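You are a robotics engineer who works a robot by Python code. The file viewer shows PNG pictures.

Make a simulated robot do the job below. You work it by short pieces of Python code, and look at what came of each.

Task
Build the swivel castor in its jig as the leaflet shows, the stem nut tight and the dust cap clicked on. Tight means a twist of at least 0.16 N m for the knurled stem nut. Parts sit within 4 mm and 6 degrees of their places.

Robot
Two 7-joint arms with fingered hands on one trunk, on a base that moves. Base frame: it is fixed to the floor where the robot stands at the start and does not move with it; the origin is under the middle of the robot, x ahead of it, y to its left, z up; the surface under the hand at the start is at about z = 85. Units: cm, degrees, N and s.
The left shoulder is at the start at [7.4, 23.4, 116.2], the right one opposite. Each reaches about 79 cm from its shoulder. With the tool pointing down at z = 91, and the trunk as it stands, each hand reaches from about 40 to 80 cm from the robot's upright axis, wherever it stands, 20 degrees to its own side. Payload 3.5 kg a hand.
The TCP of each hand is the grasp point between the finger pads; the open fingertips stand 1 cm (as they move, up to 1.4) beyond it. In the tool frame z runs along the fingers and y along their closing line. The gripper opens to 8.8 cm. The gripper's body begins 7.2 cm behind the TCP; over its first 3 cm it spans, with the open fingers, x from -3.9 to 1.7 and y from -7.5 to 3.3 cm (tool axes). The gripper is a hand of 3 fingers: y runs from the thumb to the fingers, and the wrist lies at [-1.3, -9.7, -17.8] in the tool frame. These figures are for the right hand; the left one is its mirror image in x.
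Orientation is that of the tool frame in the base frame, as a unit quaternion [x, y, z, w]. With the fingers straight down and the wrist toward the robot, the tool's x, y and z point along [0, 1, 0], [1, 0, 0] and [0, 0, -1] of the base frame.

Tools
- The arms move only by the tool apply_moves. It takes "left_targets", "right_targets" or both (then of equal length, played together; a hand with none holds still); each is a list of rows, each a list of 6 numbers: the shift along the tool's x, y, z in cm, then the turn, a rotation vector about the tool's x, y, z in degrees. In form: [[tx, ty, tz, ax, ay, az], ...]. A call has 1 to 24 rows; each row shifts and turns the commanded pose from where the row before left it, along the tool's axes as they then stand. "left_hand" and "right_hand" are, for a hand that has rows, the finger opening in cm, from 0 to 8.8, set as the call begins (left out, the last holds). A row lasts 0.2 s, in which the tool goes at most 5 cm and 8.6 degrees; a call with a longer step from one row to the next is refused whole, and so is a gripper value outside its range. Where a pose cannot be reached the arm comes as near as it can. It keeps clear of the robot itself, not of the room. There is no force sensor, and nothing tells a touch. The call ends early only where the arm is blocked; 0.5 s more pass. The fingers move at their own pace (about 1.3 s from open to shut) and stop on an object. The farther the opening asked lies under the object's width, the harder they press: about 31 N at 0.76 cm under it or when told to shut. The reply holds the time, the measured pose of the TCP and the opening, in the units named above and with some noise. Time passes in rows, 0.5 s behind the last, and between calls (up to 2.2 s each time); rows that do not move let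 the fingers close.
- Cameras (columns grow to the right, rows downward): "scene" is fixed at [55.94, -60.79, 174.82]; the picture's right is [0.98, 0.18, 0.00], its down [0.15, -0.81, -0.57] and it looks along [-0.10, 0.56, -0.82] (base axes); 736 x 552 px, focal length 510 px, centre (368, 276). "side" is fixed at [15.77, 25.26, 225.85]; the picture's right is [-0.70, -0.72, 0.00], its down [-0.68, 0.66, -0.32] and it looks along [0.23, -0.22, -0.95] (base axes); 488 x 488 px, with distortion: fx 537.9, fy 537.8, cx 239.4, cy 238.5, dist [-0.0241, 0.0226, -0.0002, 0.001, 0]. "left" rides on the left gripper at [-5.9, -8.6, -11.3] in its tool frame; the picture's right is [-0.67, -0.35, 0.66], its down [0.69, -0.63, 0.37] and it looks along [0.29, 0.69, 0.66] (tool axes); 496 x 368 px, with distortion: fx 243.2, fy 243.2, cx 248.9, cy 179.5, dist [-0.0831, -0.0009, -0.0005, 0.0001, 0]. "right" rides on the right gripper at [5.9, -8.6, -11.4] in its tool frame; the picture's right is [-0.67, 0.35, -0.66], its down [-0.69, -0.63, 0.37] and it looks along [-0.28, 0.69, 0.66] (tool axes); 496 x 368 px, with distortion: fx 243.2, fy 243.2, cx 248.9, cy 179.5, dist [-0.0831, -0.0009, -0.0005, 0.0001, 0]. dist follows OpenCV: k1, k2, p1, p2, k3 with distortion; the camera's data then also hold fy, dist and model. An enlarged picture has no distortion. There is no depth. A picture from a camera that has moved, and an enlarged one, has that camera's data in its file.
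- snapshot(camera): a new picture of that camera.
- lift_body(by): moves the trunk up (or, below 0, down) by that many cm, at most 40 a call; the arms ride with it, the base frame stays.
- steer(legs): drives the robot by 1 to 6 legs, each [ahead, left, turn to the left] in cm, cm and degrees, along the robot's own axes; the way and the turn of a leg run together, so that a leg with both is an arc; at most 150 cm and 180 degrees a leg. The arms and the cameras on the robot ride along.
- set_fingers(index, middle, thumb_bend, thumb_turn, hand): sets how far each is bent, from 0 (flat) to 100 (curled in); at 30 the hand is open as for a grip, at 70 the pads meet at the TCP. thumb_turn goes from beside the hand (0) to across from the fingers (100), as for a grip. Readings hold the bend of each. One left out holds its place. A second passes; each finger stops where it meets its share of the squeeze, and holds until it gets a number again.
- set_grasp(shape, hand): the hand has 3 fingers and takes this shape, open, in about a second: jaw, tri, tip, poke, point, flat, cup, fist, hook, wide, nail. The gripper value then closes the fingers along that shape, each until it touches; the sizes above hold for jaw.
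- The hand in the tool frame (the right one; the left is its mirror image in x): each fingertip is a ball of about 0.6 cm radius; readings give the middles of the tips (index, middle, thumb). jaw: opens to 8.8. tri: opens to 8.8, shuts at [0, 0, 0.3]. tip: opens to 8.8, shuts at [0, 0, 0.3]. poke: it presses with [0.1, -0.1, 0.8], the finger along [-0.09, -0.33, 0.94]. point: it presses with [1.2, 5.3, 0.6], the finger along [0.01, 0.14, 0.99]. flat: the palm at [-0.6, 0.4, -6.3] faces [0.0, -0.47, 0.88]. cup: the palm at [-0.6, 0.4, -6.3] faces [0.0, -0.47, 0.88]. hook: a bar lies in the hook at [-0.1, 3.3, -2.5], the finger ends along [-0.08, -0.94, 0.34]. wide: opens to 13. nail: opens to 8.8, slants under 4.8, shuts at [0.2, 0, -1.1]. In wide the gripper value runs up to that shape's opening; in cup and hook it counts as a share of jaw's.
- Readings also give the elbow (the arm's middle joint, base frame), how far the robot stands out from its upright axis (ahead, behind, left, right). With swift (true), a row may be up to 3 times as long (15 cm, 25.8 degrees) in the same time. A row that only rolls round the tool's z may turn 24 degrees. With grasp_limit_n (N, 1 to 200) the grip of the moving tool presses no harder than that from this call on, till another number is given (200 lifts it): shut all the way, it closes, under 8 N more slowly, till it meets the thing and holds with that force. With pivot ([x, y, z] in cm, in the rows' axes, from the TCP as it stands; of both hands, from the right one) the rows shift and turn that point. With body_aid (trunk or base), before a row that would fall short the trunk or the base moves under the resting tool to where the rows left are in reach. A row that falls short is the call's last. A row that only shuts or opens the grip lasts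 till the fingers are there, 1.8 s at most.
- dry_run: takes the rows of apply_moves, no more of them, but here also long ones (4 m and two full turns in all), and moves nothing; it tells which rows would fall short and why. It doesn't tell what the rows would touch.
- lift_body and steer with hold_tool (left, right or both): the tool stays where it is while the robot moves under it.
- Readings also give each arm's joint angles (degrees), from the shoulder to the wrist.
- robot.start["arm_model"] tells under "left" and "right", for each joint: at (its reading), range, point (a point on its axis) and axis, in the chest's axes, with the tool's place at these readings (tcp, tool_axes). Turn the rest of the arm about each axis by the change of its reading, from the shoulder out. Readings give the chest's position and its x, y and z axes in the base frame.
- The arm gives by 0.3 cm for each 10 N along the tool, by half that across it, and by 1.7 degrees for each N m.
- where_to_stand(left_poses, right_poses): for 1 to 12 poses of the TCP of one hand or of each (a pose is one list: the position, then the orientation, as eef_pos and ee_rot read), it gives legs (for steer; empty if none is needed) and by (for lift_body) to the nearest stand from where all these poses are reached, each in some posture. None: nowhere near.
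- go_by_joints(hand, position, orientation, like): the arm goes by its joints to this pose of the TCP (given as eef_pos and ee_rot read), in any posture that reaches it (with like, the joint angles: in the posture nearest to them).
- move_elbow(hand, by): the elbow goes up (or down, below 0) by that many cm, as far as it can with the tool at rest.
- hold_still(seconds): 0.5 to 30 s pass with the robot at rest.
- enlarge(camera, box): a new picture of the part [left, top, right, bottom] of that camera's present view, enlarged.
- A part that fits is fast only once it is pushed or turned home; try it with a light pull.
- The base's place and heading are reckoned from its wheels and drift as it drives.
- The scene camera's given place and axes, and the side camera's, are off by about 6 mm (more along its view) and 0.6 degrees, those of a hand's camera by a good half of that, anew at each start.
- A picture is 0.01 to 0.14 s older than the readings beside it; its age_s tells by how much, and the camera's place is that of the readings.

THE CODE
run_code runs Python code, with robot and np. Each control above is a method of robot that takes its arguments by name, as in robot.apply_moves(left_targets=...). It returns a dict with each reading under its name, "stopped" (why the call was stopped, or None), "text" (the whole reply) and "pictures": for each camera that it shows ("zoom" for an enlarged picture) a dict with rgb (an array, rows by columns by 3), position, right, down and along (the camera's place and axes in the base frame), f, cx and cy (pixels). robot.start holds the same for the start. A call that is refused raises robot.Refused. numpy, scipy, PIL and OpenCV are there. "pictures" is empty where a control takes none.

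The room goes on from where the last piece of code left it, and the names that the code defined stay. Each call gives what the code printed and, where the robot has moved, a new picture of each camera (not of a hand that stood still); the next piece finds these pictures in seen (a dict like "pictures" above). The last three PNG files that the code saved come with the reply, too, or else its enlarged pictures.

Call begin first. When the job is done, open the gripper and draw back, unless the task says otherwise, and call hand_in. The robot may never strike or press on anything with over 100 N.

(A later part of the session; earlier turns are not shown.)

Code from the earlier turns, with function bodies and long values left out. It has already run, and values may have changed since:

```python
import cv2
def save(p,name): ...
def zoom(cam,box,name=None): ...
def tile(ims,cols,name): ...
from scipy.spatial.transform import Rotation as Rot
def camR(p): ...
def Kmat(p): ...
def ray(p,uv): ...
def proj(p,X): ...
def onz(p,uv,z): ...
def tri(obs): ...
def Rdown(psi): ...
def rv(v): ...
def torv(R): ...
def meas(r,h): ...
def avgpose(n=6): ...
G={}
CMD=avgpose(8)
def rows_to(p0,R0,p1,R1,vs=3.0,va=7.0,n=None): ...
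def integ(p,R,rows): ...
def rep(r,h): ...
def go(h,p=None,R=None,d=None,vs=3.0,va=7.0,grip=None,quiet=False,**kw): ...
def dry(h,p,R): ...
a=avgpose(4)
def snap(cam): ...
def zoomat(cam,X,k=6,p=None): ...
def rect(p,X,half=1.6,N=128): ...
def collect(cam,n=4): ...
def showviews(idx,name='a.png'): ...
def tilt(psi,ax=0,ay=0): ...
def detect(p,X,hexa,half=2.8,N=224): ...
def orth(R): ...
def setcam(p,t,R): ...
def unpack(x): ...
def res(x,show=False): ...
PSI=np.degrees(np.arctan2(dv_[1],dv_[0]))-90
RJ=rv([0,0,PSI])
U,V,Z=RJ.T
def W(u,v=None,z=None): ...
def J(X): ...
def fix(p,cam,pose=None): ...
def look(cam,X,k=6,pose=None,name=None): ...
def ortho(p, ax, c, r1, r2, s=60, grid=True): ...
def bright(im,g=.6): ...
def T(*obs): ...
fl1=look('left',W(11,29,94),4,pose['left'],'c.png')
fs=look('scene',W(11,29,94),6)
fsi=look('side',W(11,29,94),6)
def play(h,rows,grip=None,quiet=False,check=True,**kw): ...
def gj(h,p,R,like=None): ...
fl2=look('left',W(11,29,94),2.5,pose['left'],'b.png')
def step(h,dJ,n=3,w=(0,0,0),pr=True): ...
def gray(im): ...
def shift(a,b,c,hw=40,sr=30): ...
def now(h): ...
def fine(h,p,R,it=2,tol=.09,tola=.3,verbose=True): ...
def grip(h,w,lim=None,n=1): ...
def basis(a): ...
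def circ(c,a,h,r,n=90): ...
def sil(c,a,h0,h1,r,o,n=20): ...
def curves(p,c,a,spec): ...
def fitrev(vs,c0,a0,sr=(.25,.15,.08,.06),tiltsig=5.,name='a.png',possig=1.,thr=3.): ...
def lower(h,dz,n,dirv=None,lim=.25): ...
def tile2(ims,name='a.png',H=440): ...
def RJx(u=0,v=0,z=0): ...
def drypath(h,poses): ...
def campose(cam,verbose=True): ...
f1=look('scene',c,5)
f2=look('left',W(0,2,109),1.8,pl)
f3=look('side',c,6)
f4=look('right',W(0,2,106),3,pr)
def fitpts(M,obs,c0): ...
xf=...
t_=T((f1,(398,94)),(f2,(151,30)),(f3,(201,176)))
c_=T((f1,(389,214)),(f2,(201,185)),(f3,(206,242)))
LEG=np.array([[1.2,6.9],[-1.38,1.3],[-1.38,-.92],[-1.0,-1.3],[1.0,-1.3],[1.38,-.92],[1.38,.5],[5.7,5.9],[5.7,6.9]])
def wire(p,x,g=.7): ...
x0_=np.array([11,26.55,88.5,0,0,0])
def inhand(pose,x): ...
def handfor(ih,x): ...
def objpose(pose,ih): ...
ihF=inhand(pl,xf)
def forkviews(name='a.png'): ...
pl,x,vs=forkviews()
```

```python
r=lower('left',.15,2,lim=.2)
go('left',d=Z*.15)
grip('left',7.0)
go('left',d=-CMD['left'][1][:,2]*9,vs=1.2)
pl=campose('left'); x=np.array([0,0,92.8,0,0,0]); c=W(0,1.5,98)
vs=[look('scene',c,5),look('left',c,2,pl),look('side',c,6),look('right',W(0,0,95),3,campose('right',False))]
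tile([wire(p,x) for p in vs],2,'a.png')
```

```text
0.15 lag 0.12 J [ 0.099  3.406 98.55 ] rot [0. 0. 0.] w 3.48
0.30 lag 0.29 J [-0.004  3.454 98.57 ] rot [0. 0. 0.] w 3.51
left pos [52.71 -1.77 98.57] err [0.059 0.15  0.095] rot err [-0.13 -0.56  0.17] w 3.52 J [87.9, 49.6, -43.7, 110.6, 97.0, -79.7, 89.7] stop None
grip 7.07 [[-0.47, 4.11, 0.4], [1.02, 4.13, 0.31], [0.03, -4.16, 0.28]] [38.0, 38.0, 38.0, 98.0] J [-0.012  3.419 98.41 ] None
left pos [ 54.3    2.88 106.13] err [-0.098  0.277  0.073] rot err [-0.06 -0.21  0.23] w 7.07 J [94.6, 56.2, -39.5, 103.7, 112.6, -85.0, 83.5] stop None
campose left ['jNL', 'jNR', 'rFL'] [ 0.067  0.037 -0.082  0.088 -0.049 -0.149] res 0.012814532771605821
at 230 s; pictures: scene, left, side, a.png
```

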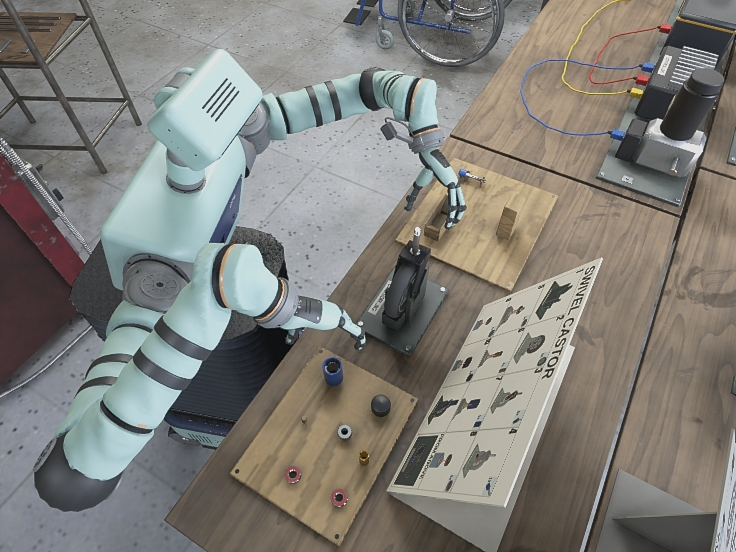

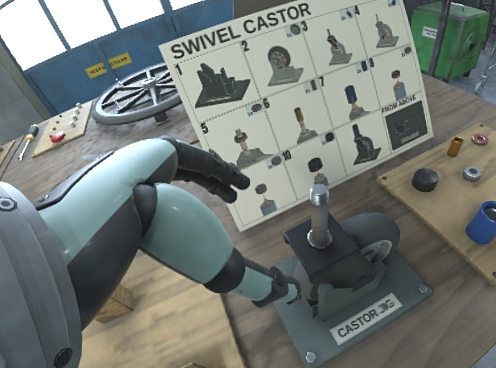

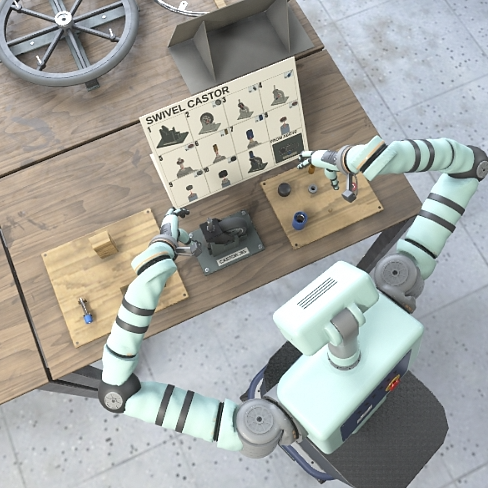

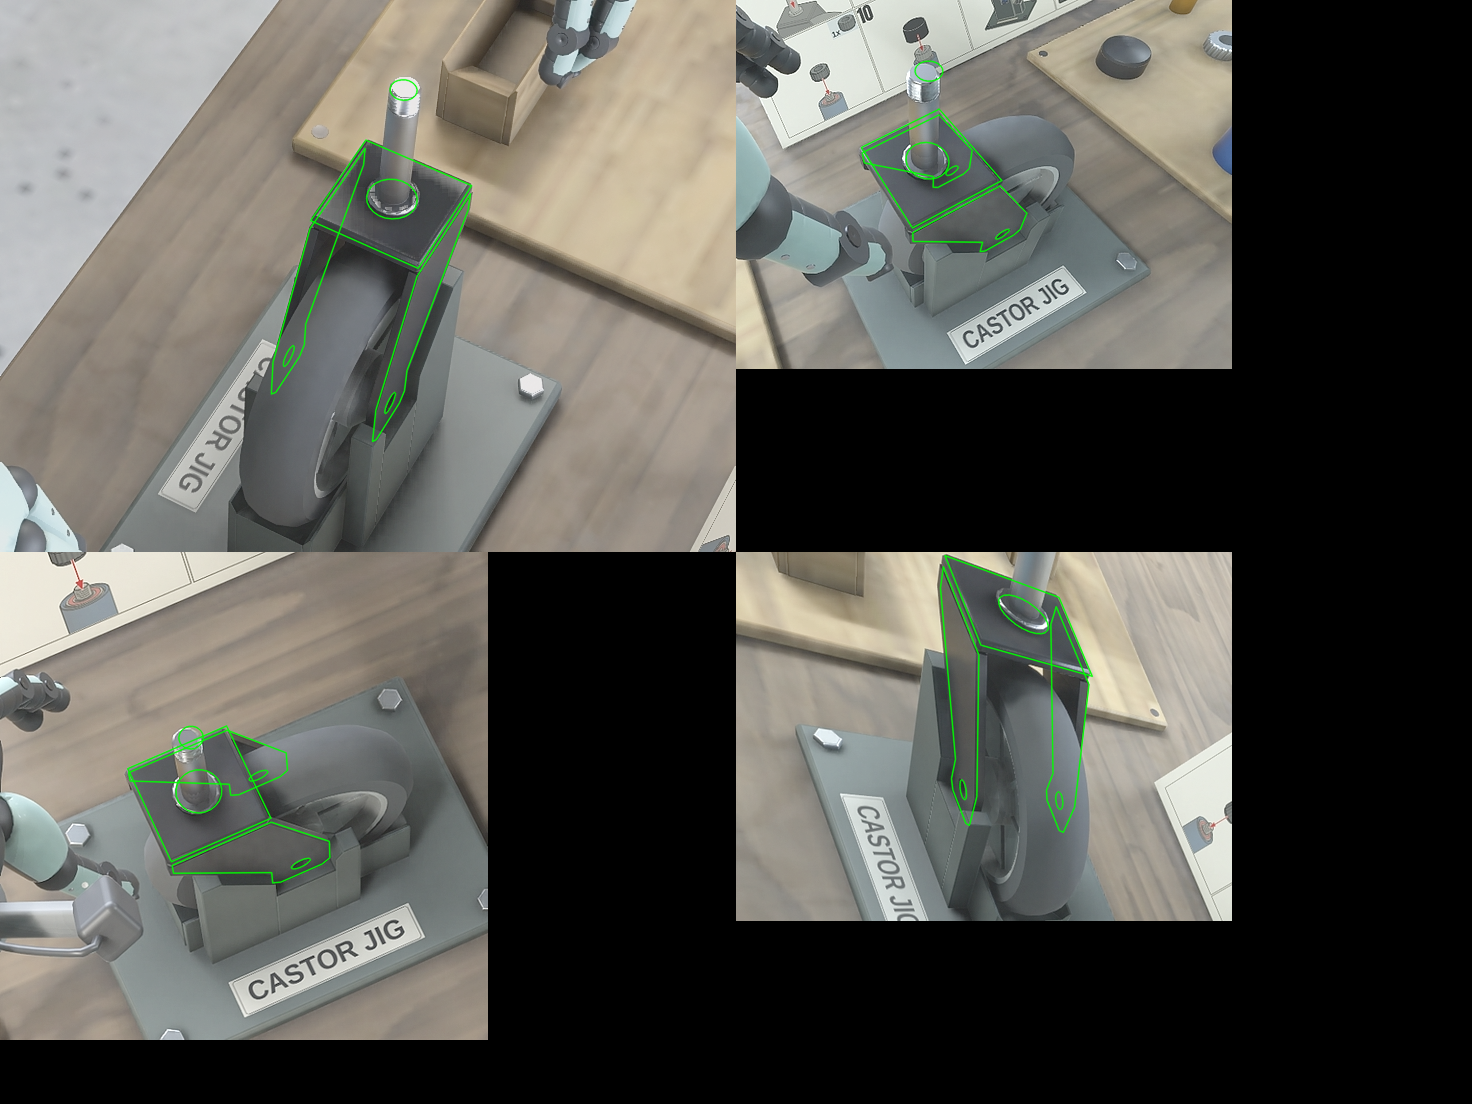

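```python
RP=RJx(v=-45)@tilt(PSI-90); print(RJ.T@RP)
GP=W(-5.0,41,87.65)-RP@np.array([.18,0,.3])
go('left',W(-5,16,110))
drypath('left',[(W(-8,38,104),RP),(GP-RP[:,2]*6,RP),(GP,RP),(GP+[0,0,8],RP),(W(-12,15,96),RP),(W(-9,0,93),RP)])
```

```text
[[ 0.707  0.     0.707]
 [ 0.    -1.     0.   ]
 [ 0.707 -0.    -0.707]]
left pos [ 52.22  11.86 109.99] err [-0.026  0.114 -0.01 ] rot err [-0.04 -0.49  0.14] w 7.07 J [91.7, 70.3, -31.4, 105.1, 128.1, -89.7, 76.8] stop None
every row is in reach
at 231 s; pictures: scene, left, side
```

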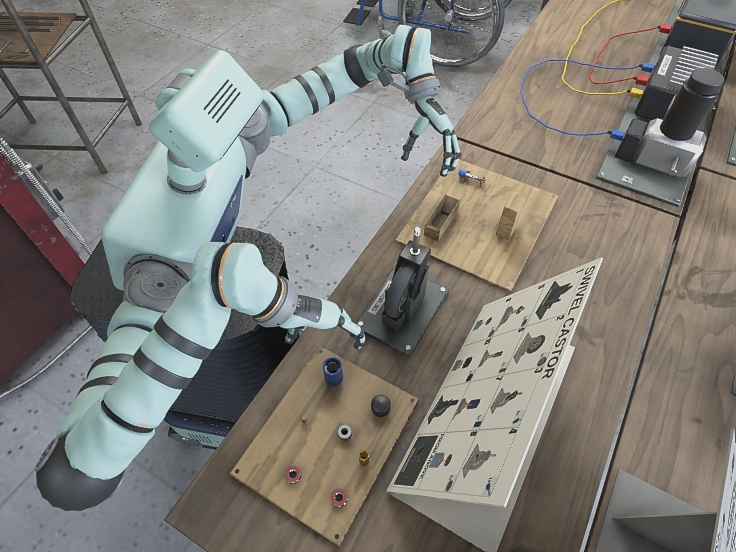

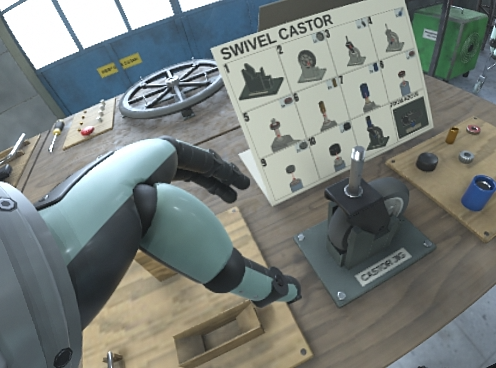

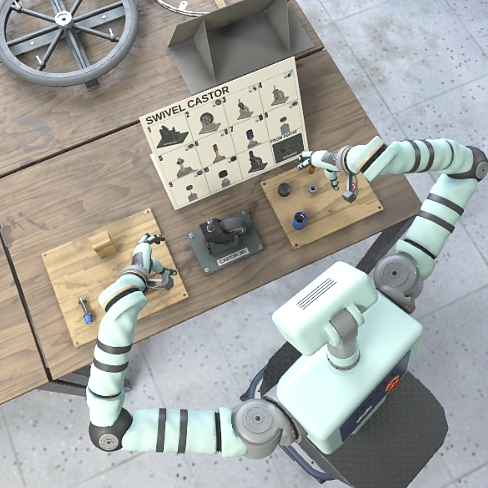

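```python
go('left',W(-8,38,105),RP,grip=4.0)
print(G['last']['left_elbow'])
go('left',GP-RP[:,2]*7,RP,vs=2)
go('left',GP-RP[:,2]*2.5,RP,vs=1)
fine('left',GP-RP[:,2]*2.5,RP); print(G['last']['left_elbow'],G['last']['left_fingertips'])
pl=campose('left'); c=W(-4,41,88)
tile2([look('scene',c,6),look('left',c,3,pl),look('side',c,6)])
```

```text
left pos [ 56.99  33.67 105.13] err [0.136 0.204 0.13 ] rot err [ 0.13 -0.4   0.01] w 4.04 J [60.9, 63.1, 12.4, 87.2, 147.4, -123.6, -48.8] stop None
[29.58, 47.04, 97.26]
left pos [55.79 37.35 92.83] err [0.077 0.287 0.145] rot err [-0.03 -0.48  0.08] w 4.04 J [42.7, 53.0, 23.5, 90.3, 141.1, -125.6, -60.8] stop None
left pos [58.84 36.35 89.57] err [0.132 0.362 0.067] rot err [ 0.   -0.27  0.06] w 4.04 J [45.8, 47.6, 21.3, 85.1, 133.9, -125.1, -66.1] stop None
fine left 2 J [-7.302 40.985 89.43 ] e [-0.194 -0.015 -0.073] a [0.022 0.149 0.075]
[27.0, 43.98, 87.36] [[-0.41, 2.57, 0.27], [0.83, 2.57, 0.32], [-0.03, -2.72, 0.3]]
campose left ['lNR', 'lNL'] [ 0.035  0.038  0.006 -0.021  0.006  0.013] res 0.004861322713079069
at 242 s; pictures: scene, left, side, a.png
```

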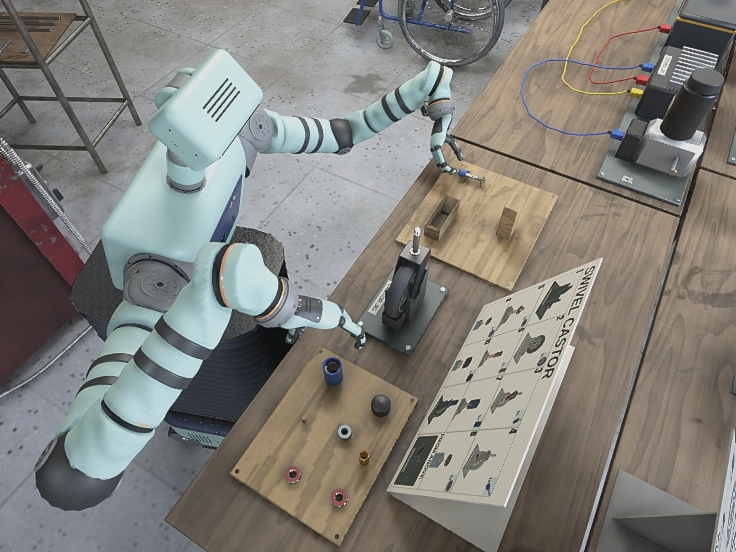

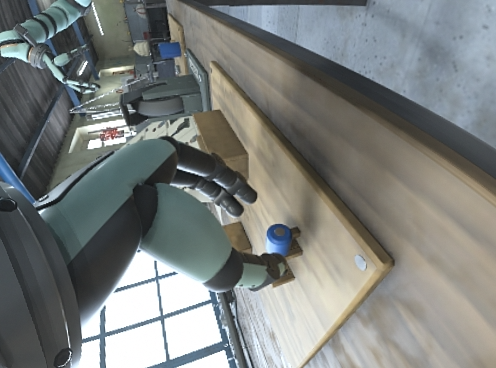

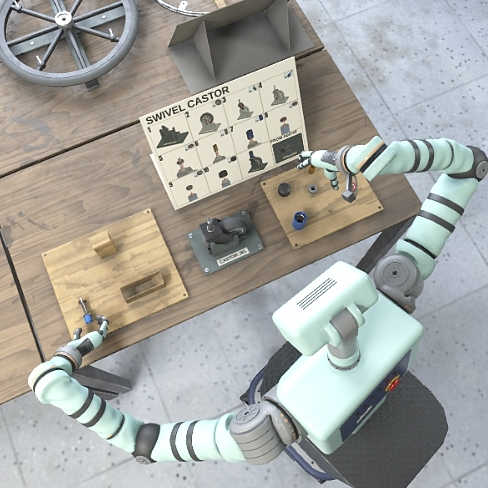

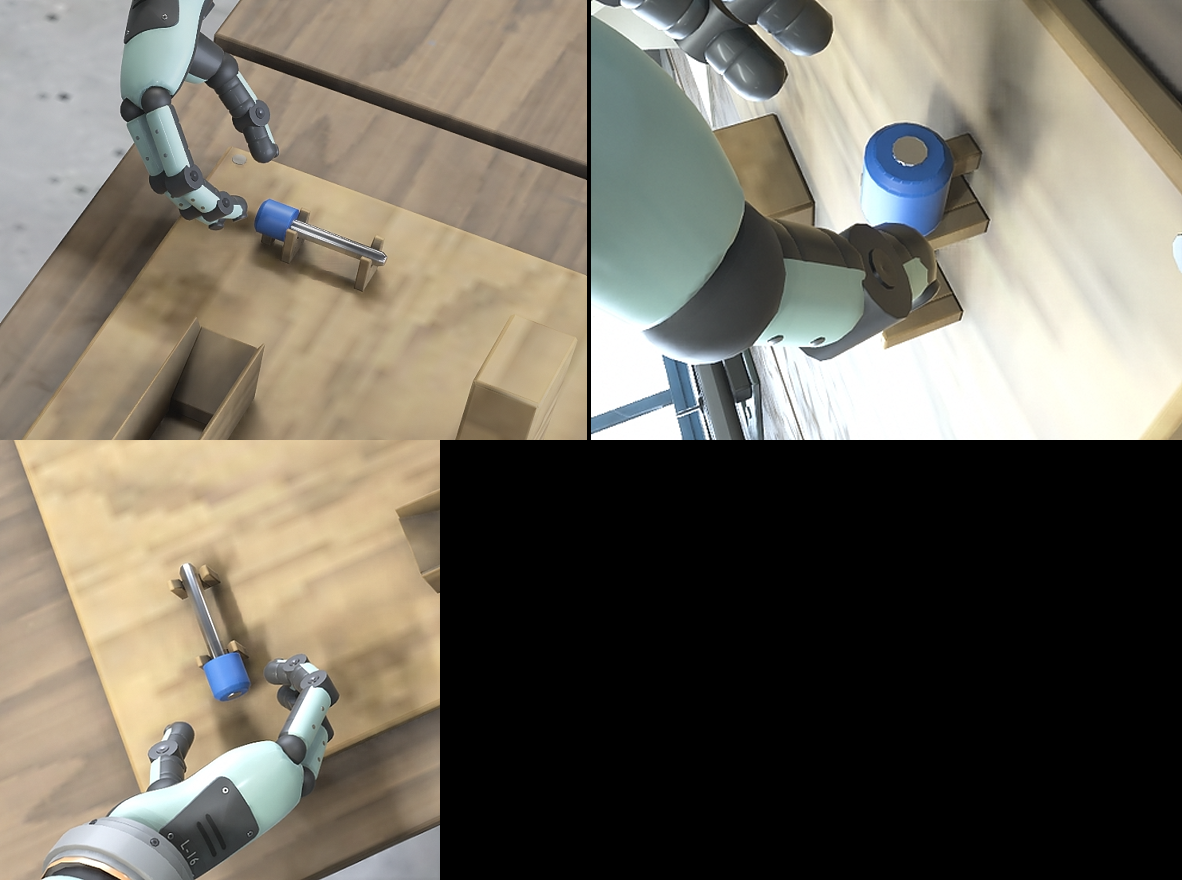

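```python
def finec(h,p,R,it=5,tol=.07,tola=.35,g=.6):
    p=np.array(p,float)
    for i in range(it+1):
        pm,Rm=campose(h,False); e=p-pm; a=torv(R@Rm.T)
        if (np.abs(e@RJ).max()<tol and np.abs(a).max()<tola) or i==it: break
        assert np.linalg.norm(e)<1.5 and np.linalg.norm(a)<5
        CMD[h]=(pm,Rm); play(h,rows_to(pm,Rm,pm+g*e,rv(g*a)@Rm,1.0,2.0),quiet=True,check=False)
    CMD[h]=(p.copy(),R.copy())
    print('finec',h,i,'J',J(pm),'e',-e@RJ,'a',-a@RJ)
    return pm,Rm
go('left',GP+U*.08+Z*.05,RP,vs=.7)
finec('left',GP,RP)
grip('left',0,12)
pl=campose('left'); c=W(-4,41,88)
tile2([look('scene',c,6),look('left',c,3,pl),look('side',c,6)])
```

```text
left pos [60.32 35.4  87.77] err [-0.127  0.036 -0.015] rot err [ 0.11 -0.29  0.1 ] w 4.04 J [47.6, 43.6, 21.3, 82.3, 129.3, -125.7, -68.3] stop None
finec left 1 J [-5.287 41.018 87.714] e [ 0.053  0.018 -0.02 ] a [ 0.191 -0.24   0.094]
grip 1.36 [[-0.55, 1.05, 0.44], [0.94, 1.1, 0.33], [-0.05, -1.26, 0.11]] [66.0, 65.0, 61.0, 100.0] J [-5.364 41.032 87.85 ] None
campose left ['lNL'] [-0.046 -0.014 -0.041 -0.009  0.     0.009] res 0.0075104892240115345
at 247 s; pictures: scene, left, side, a.png
```

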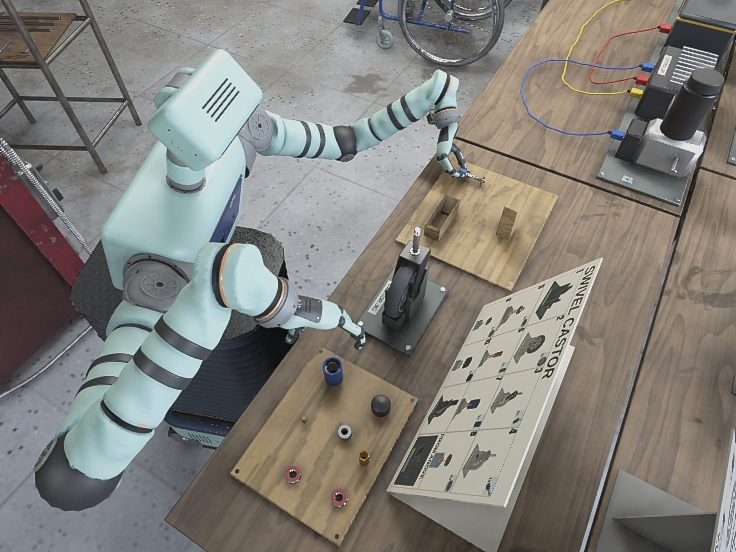

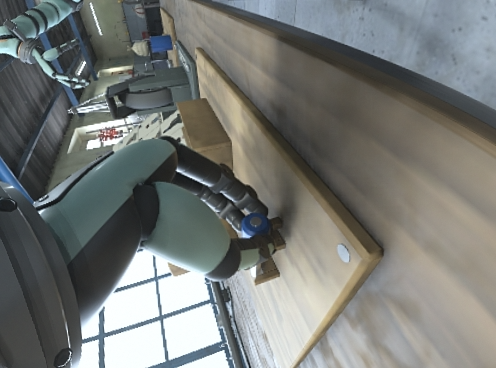

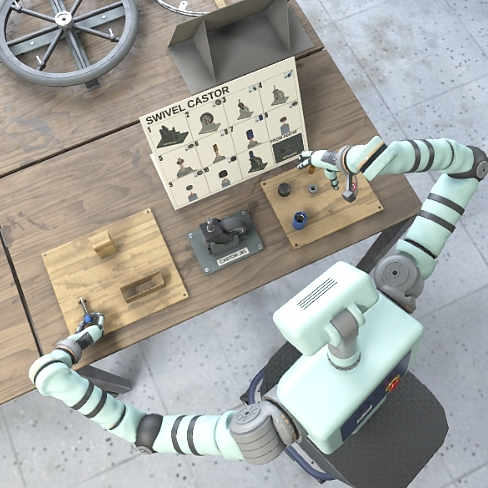

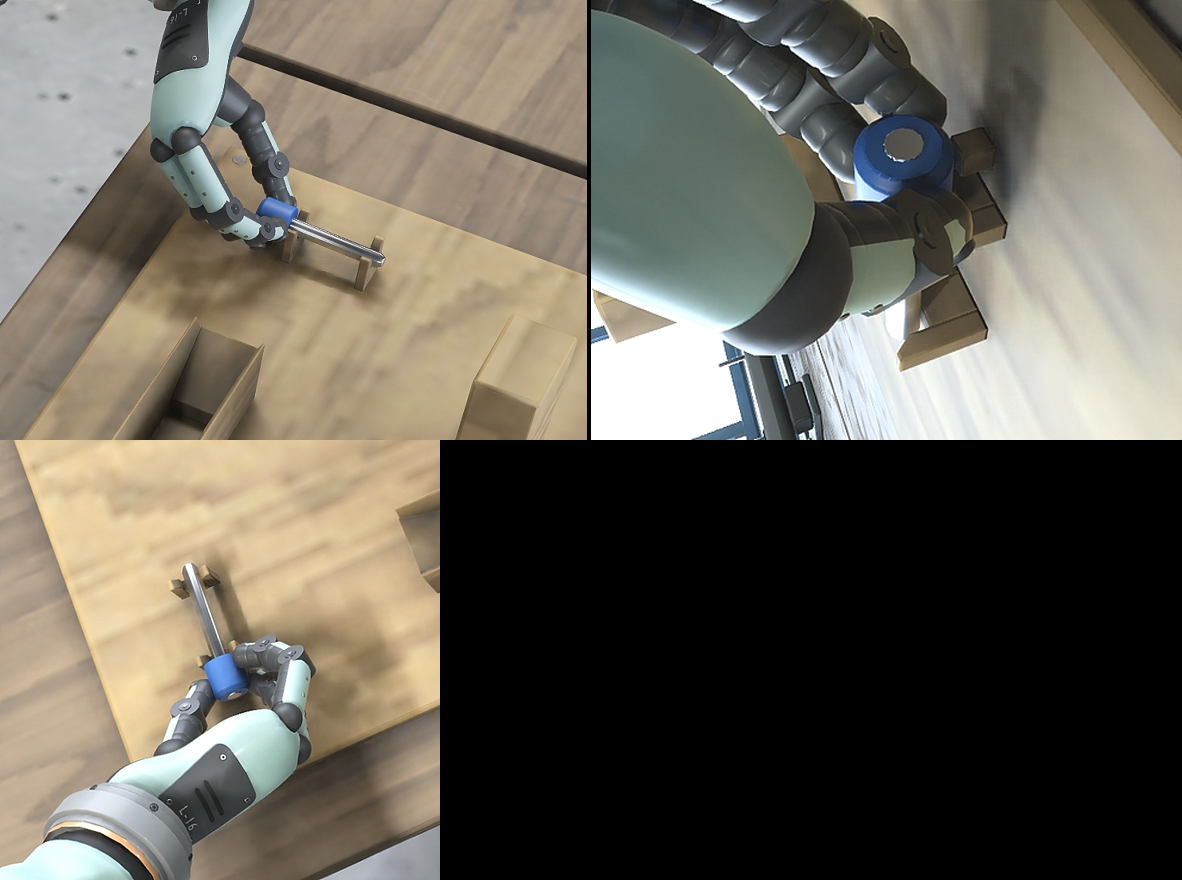

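```python
go('left',d=Z*4,vs=.7)
pl=campose('left'); print(G['last']['left_fingertips'],G['last']['left_gripper_width']); c=W(-3,41,91.7)
q1,q2,q3=look('scene',c,6),look('left',c,3,pl),look('side',c,6)
PIN=[('s',.3,4.6,.4)];KN_=[('s',-1.5,-.1,.9)]
cp,ap=fitrev([(q1,PIN+KN_),(q3,PIN+KN_+[('c',-1.9,.33)]),(q2,[('c',-1.9,.33)])],W(-4,41,91.8),U,sr=(.4,.3,.2,.1,.06),tiltsig=20,name=None)
def ov(vs,c,a,name='a.png',H=440):
    G['c0']=c;G['a0']=a;out=[]
    for p,spec in vs:
        s=H/p['rgb'].shape[0]; im=cv2.resize(p['rgb'],None,fx=s,fy=s,interpolation=cv2.INTER_CUBIC)
        for q in curves(p,c,a,spec)[0]: cv2.circle(im,(int(round(q[0]*s)),int(round(q[1]*s))),0,(0,255,0),-1)
        out.append(im)
    tile(out,2,name)
FULLPIN=PIN+KN_+[('c',-1.9,.33),('c',0,.9),('c',5.15,.2)]
ov([(q,FULLPIN) for q in(q1,q2,q3)],cp,ap,H=550)
```

```text
left pos [60.47 35.47 91.76] err [0.098 0.079 0.025] rot err [ 0.24 -0.16  0.16] w 1.39 J [51.0, 48.4, 18.8, 82.2, 133.4, -125.4, -64.2] stop None
campose left ['lNR', 'lFL', 'lNL'] [-0.074 -0.034 -0.03   0.001  0.047 -0.091] res 0.0064333241545425695
[[-0.47, 0.95, 0.31], [0.96, 1.03, 0.18], [-0.11, -1.38, 0.2]] 1.39
c J [-4.165 41.076 91.756] axis J [ 0.993 -0.066  0.096] deg [56.9 -3.8  5.5] inl 0.57
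at 249 s; pictures: scene, left, side, a.png
```

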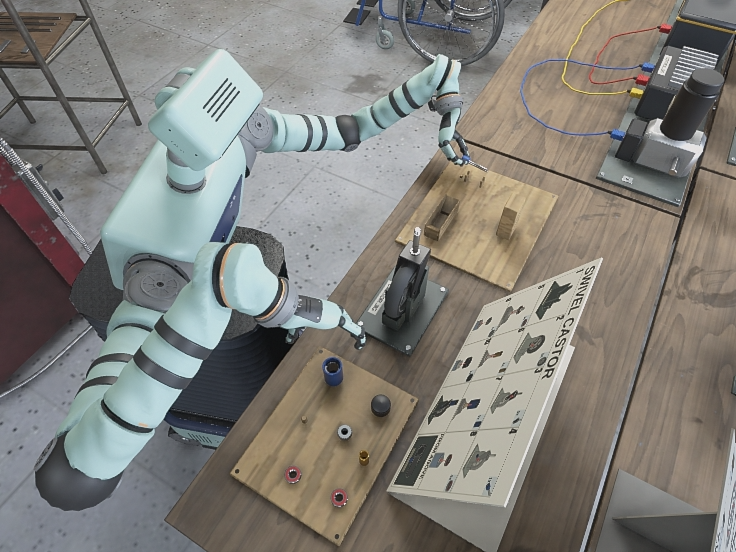

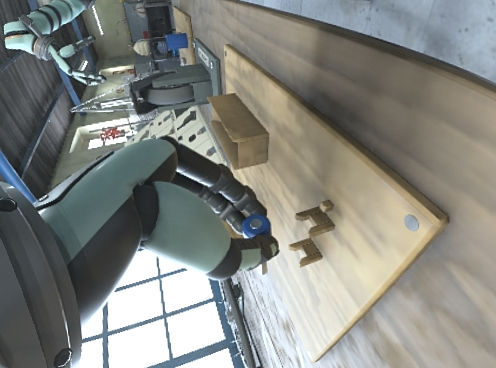

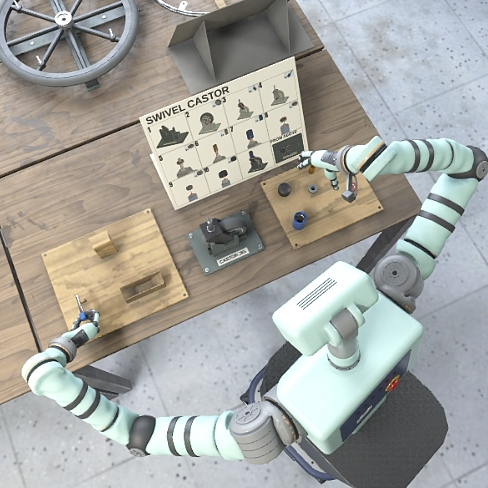

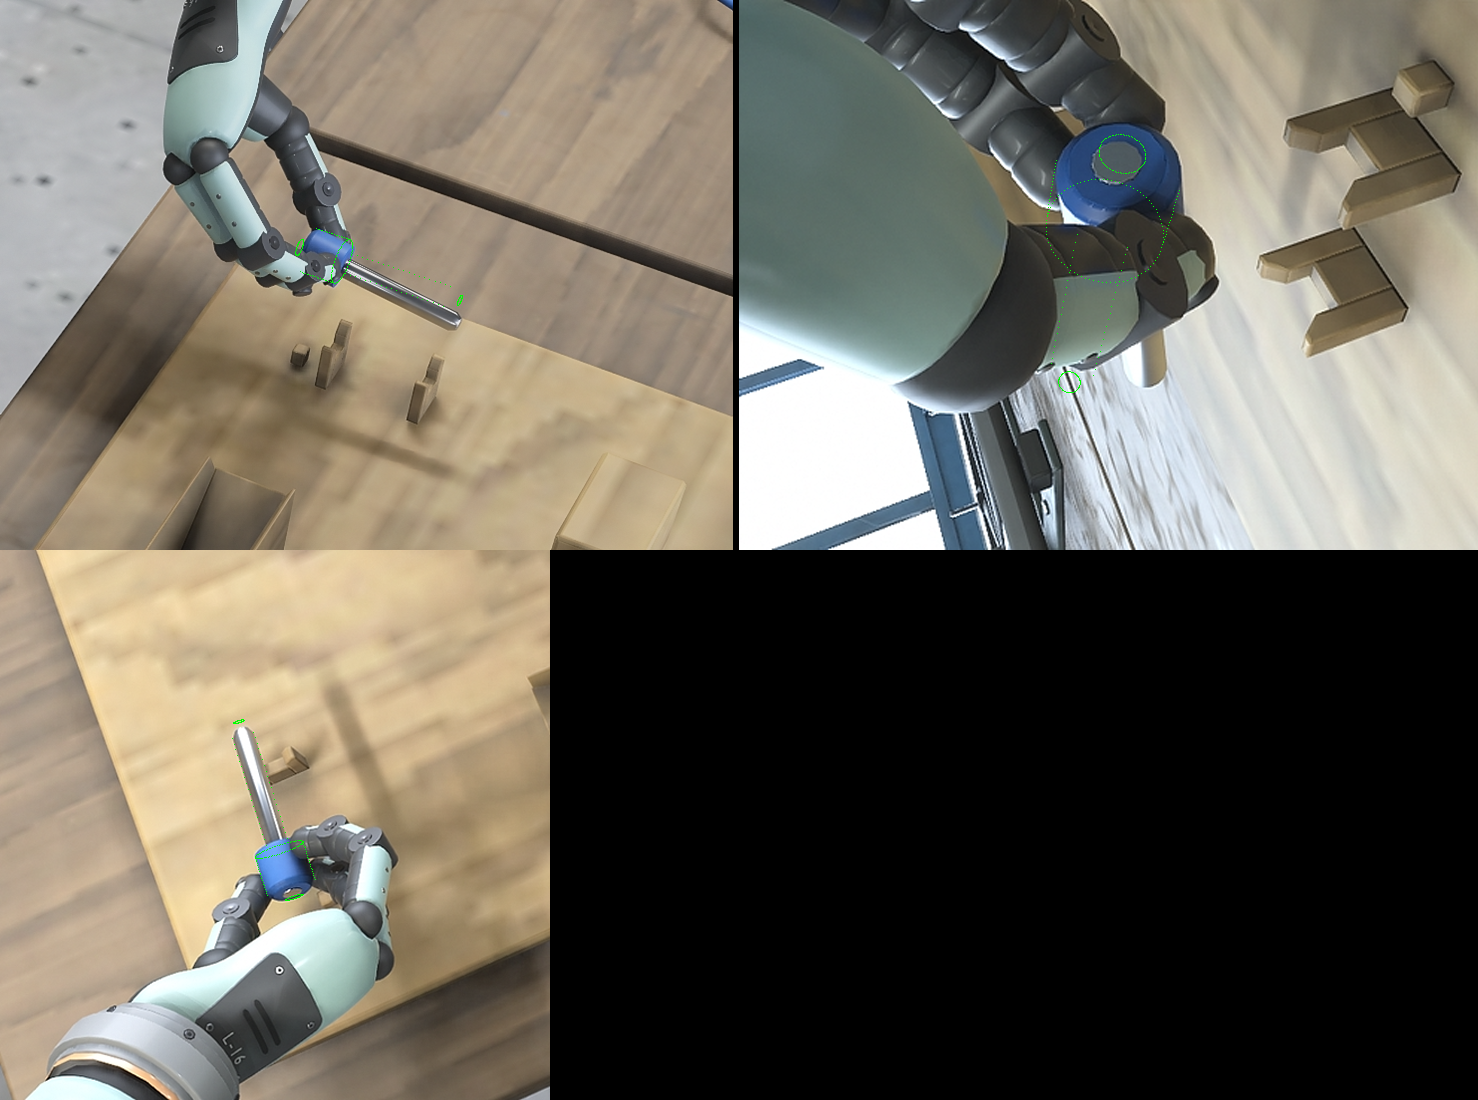

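```python
tp=T((q1,(460.6,323.5)),(q2,(274,256)),(q3,(214,159)))
bk=T((q2,(254.3,108)),(q3,(261,304.3)))
a_=(tp-bk)/np.linalg.norm(tp-bk); print(np.linalg.norm(tp-bk),np.degrees(a_))
cp,ap=fitrev([(q1,PIN+KN_),(q3,PIN+KN_+[('c',-1.9,.36)]),(q2,[('c',-1.9,.36),('s',4,4.6,.4),('c',-1.6,.9)])],W(bk+1.9*a_),RJ@a_,sr=(.1,.08,.06),tiltsig=20,name=None)
ov([(q,FULLPIN) for q in(q1,q2,q3)],cp,ap,H=550)
```

```text
[ 1.097 41.084 90.834] [0.036 0.089 0.083]
[-5.906 41.162 91.615] [0.035 0.035]
7.046768927558401 [56.939 -0.634 -6.35 ]
c J [-4.021 41.148 91.436] axis J [ 0.992 -0.026 -0.122] deg [56.8 -1.5 -7. ] inl 0.78
at 249 s; pictures: a.png
```

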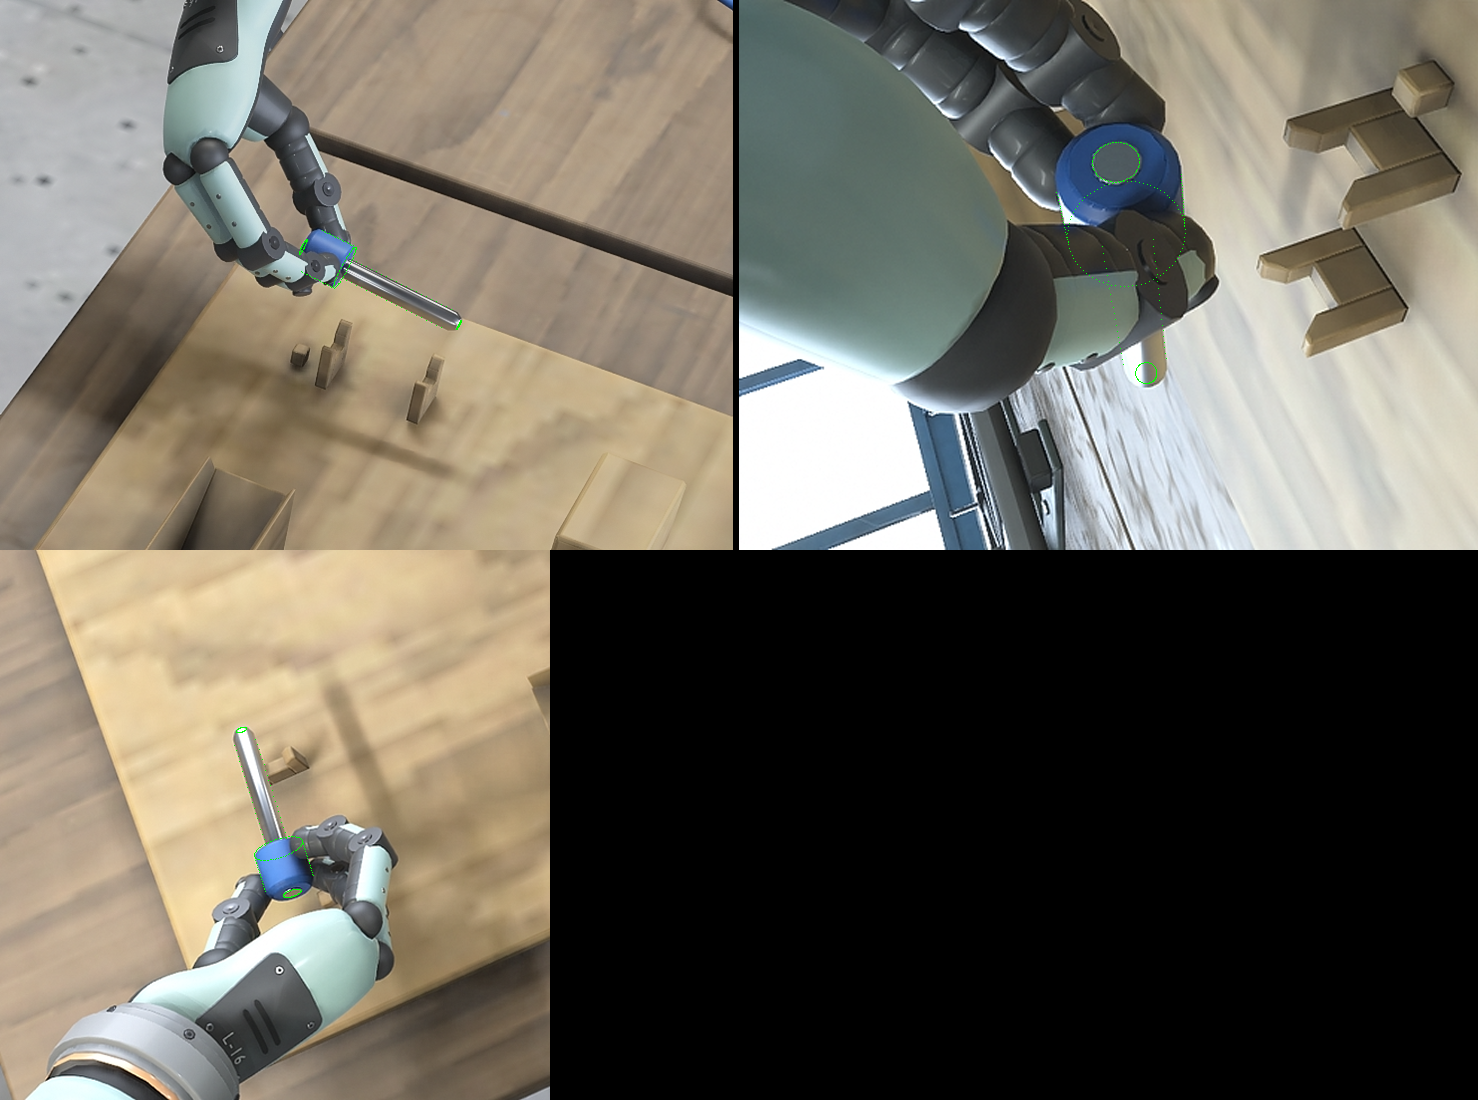

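```python
def ihrev(pose,c,a): P,Q=pose; return Q.T@(c-P),Q.T@a
def align(a,b):
    w=np.cross(a,b); s=np.linalg.norm(w)
    return np.eye(3) if s<1e-9 else Rot.from_rotvec(w/s*np.arctan2(s,a@b)).as_matrix()
def hand4(ih,c,a,Q0): 
    Q=align(Q0@ih[1],a)@Q0; return c-Q@ih[0],Q
ihP=ihrev(pl,cp,ap); print(ihP)
go('left',*hand4(ihP,W(-10,38,96),U,RP),vs=2,va=3)
go('left',*hand4(ihP,W(-11,0,95),U,RP),vs=2)
print(G['last']['left_elbow'],G['last']['left_fingertips'])
def pinviews(fit=True,name='a.png',sr=(.15,.1,.08,.06)):
    pl=campose('left'); c=pl[0]+pl[1]@ihP[0]; a=pl[1]@ihP[1]
    print('pred',J(c),np.degrees(a@RJ))
    q=[look('scene',c+2*a,6),look('left',c+2*a,3,pl),look('side',c+2*a,6),look('right',c+2.5*a,5,campose('right',False))]
    return pl,c,a,q
pl,c,a,q=pinviews()
ov([(p,FULLPIN) for p in q],c,a,H=550)
```

```text
(array([ 0.738, -0.096,  1.116]), array([0.614, 0.027, 0.789]))
left pos [53.74 34.39 96.12] err [ 0.065 -0.077  0.017] rot err [ 0.05  0.07 -0.3 ] w 1.24 J [39.8, 50.5, 28.2, 102.5, 138.6, -119.6, -58.0] stop None
Traceback (most recent call last):
  File "code47", line 9, in <module>
    go('left',*hand4(ihP,W(-11,0,95),U,RP),vs=2)
    ~~^^^^^^^^^^^^^^^^^^^^^^^^^^^^^^^^^^^^^^^^^^
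  File "code7", line 44, in go
    return play(h,rows_to(p0,R0,p,R,vs,va),grip,quiet,**kw)
  File "code17", line 7, in play
    if not t.startswith('every row is in reach'): raise RuntimeError('not in reach: '+t)
                                                  ^^^^^^^^^^^^^^^^^^^^^^^^^^^^^^^^^^^^^^
RuntimeError: not in reach: left hand would fall short: row 15, 16, 17, 19 (row 15: joint 4 at its end (1 is at the shoulder); short by 1.1 cm and 0.0 degrees; the last pose is in reach with the trunk moved by -5.0 cm; with body_aid the robot looks for a place from which the rows are in reach)
left fingertips at the last pose, as now bent (base frame): [[39.5, -1.9, 94.6], [40.2, -2.3, 95.9], [40.4, 0.3, 95.0]]
at 251 s; pictures: scene, left, side
```

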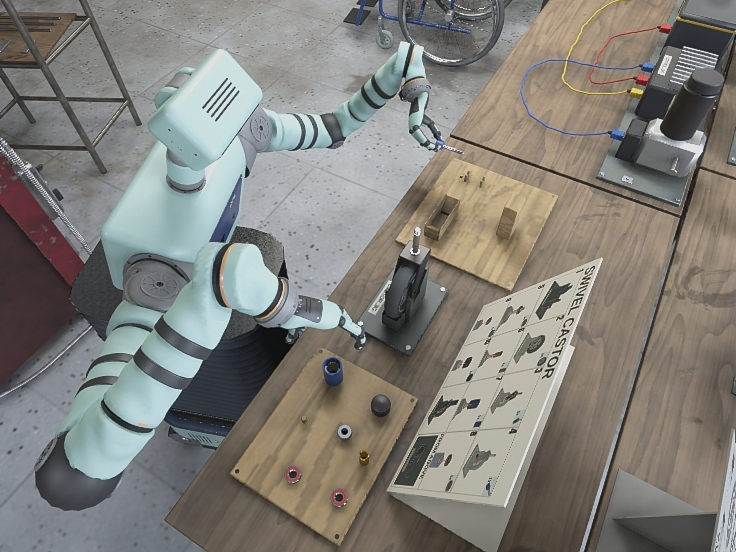

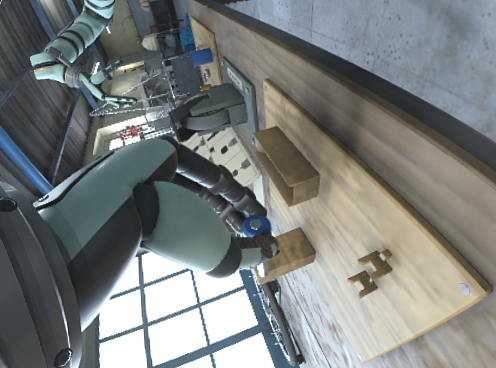

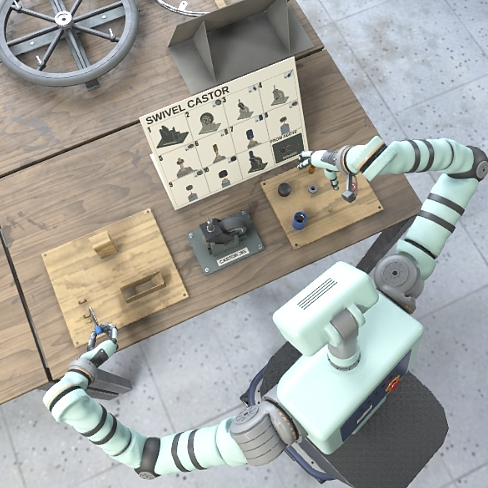

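```python
r=robot.lift_body(by=10,hold_tool='both'); print(r['chest position'],r['left_joint angles'],r['right_joint angles'],r['stopped'],r['left_gripper_width'],r['left_fingertips'])
for h in('left','right'): CMD[h]=meas(r,h)
drypath('left',[hand4(ihP,W(-9.5,15,95),U,RP),hand4(ihP,W(-9.5,0,94),U,RP),hand4(ihP,W(-8.5,0,92.8),U,RP),hand4(ihP,W(-3,0,92.8),U,RP)])
def pinviews(fit=True,name='a.png',sr=(.15,.1,.08,.06)):
    pl=campose('left'); c=pl[0]+pl[1]@ihP[0]; a=pl[1]@ihP[1]
    print('pred',J(c),np.degrees(a@RJ))
    q=[look('scene',c+2*a,6),look('left',c+2*a,3,pl),look('side',c+2*a,6),look('right',c+2.5*a,5,campose('right',False))]
    return pl,c,a,q
pl,c,a,q=pinviews()
ov([(p,FULLPIN) for p in q[:2]],c,a,H=550)
```

```text
[1.66, -0.11, 114.7] [32.7, 32.3, 27.8, 91.9, 124.3, -124.8, -73.6] [64.2, 99.2, -32.3, 133.3, 111.2, -84.6, 73.8] None 1.4 [[-0.44, 0.87, 0.34], [0.92, 1.02, 0.29], [0.01, -1.4, 0.21]]
every row is in reach
campose left ['lNR', 'lFL', 'lNL'] [-0.079  0.037 -0.018 -0.108 -0.093 -0.037] res 0.030748148624656732
pred [-9.981 37.989 95.867] [57.295 -0.331 -0.112]
at 254 s; pictures: scene, side, a.png
```

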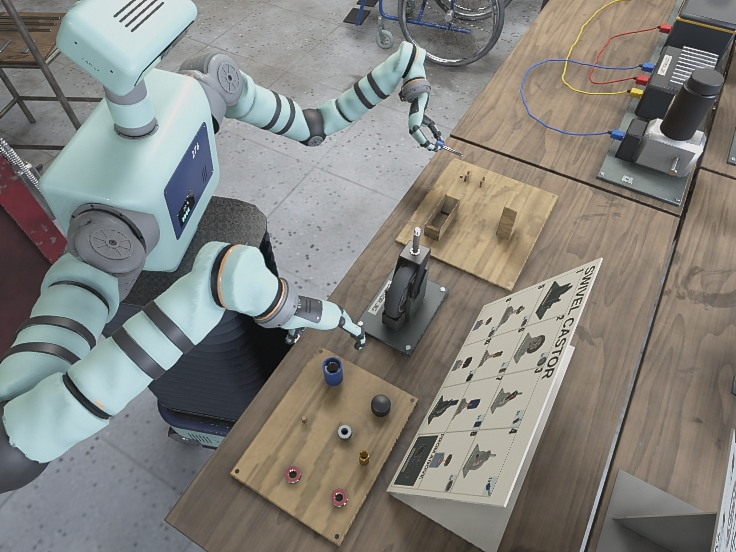

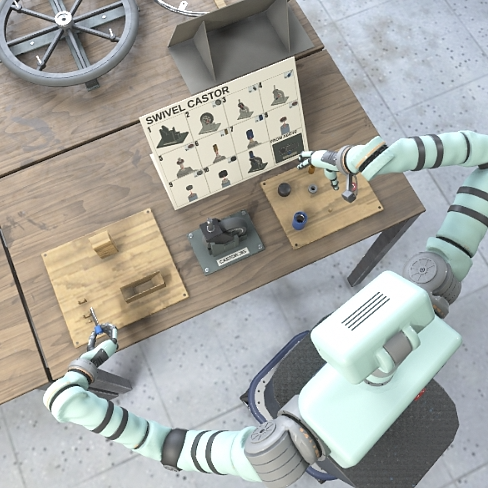

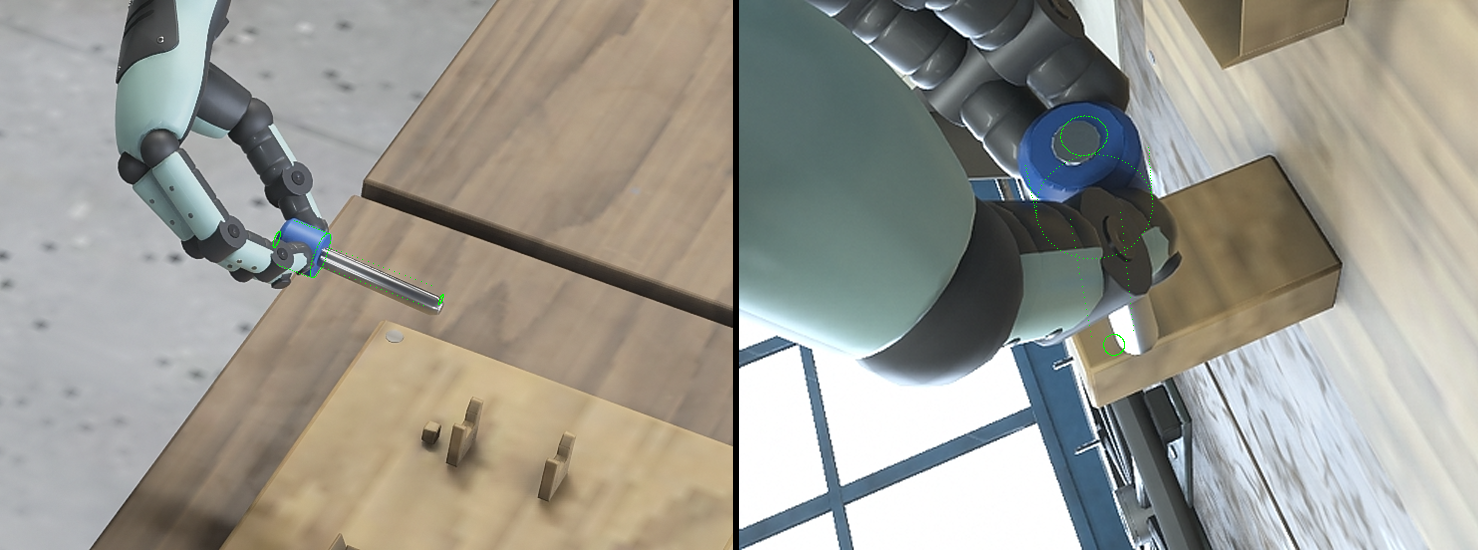

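```python
def fitpin(pl,q,c,a,sr=(.1,.08,.06),use=(0,1,2)):
    specs=[PIN+KN_,[('c',-1.9,.36),('s',4,4.6,.4),('c',-1.6,.9)],PIN+KN_+[('c',-1.9,.36)],PIN+KN_]
    return fitrev([(q[i],specs[i]) for i in use],c,a,sr=sr,tiltsig=20,name=None)
def pinhand(p2,pl,ih):
    # coarse in-hand search over droop about the closing line, scored on edges in the hand camera
    return None
a0=RJx(v=3.5)@a; c0=(c-a*.9)+a0*.9
cp,ap=fitpin(pl,q,c0,a0); ih1=ihrev(pl,cp,ap); t1=G['last']['time']; print(ih1,t1, np.degrees(np.arctan2(ih1[1][0],ih1[1][2])))
ihP=ih1
go('left',*hand4(ihP,W(-4,41,91.5),U,RP),vs=2)
pl,c,a,q=pinviews()
cp,ap=fitpin(pl,q,c,a,sr=(.2,.1,.08,.06)); ih2=ihrev(pl,cp,ap); print(ih2,G['last']['time'],np.degrees(np.arctan2(ih2[1][0],ih2[1][2])))
ov([(p,FULLPIN) for p in q[:3]],cp,ap,H=550)
```

```text
c J [-9.919 38.003 95.837] axis J [ 0.996  0.005 -0.09 ] deg [57.1  0.3 -5.2] inl 0.75
(array([ 0.753, -0.109,  1.183]), array([0.542, 0.016, 0.841])) 254.2 32.795229841408634
left pos [60.51 35.37 91.38] err [ 0.24   0.082 -0.128] rot err [-0.26  0.05  0.01] w 1.19 J [42.4, 26.3, 33.5, 69.2, 111.2, -122.1, -96.6] stop None
campose left [] [0. 0. 0. 0. 0. 0.] res None
pred [-3.672 41.151 91.471] [57.295 -0.024  0.367]
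c J [-3.698 41.089 91.416] axis J [ 0.999 -0.035  0.017] deg [57.3 -2.   1. ] inl 0.58
(array([ 0.692, -0.048,  1.19 ]), array([0.55 , 0.051, 0.834])) 256.7 33.395772279010096
at 257 s; pictures: scene, left, side, a.png
```

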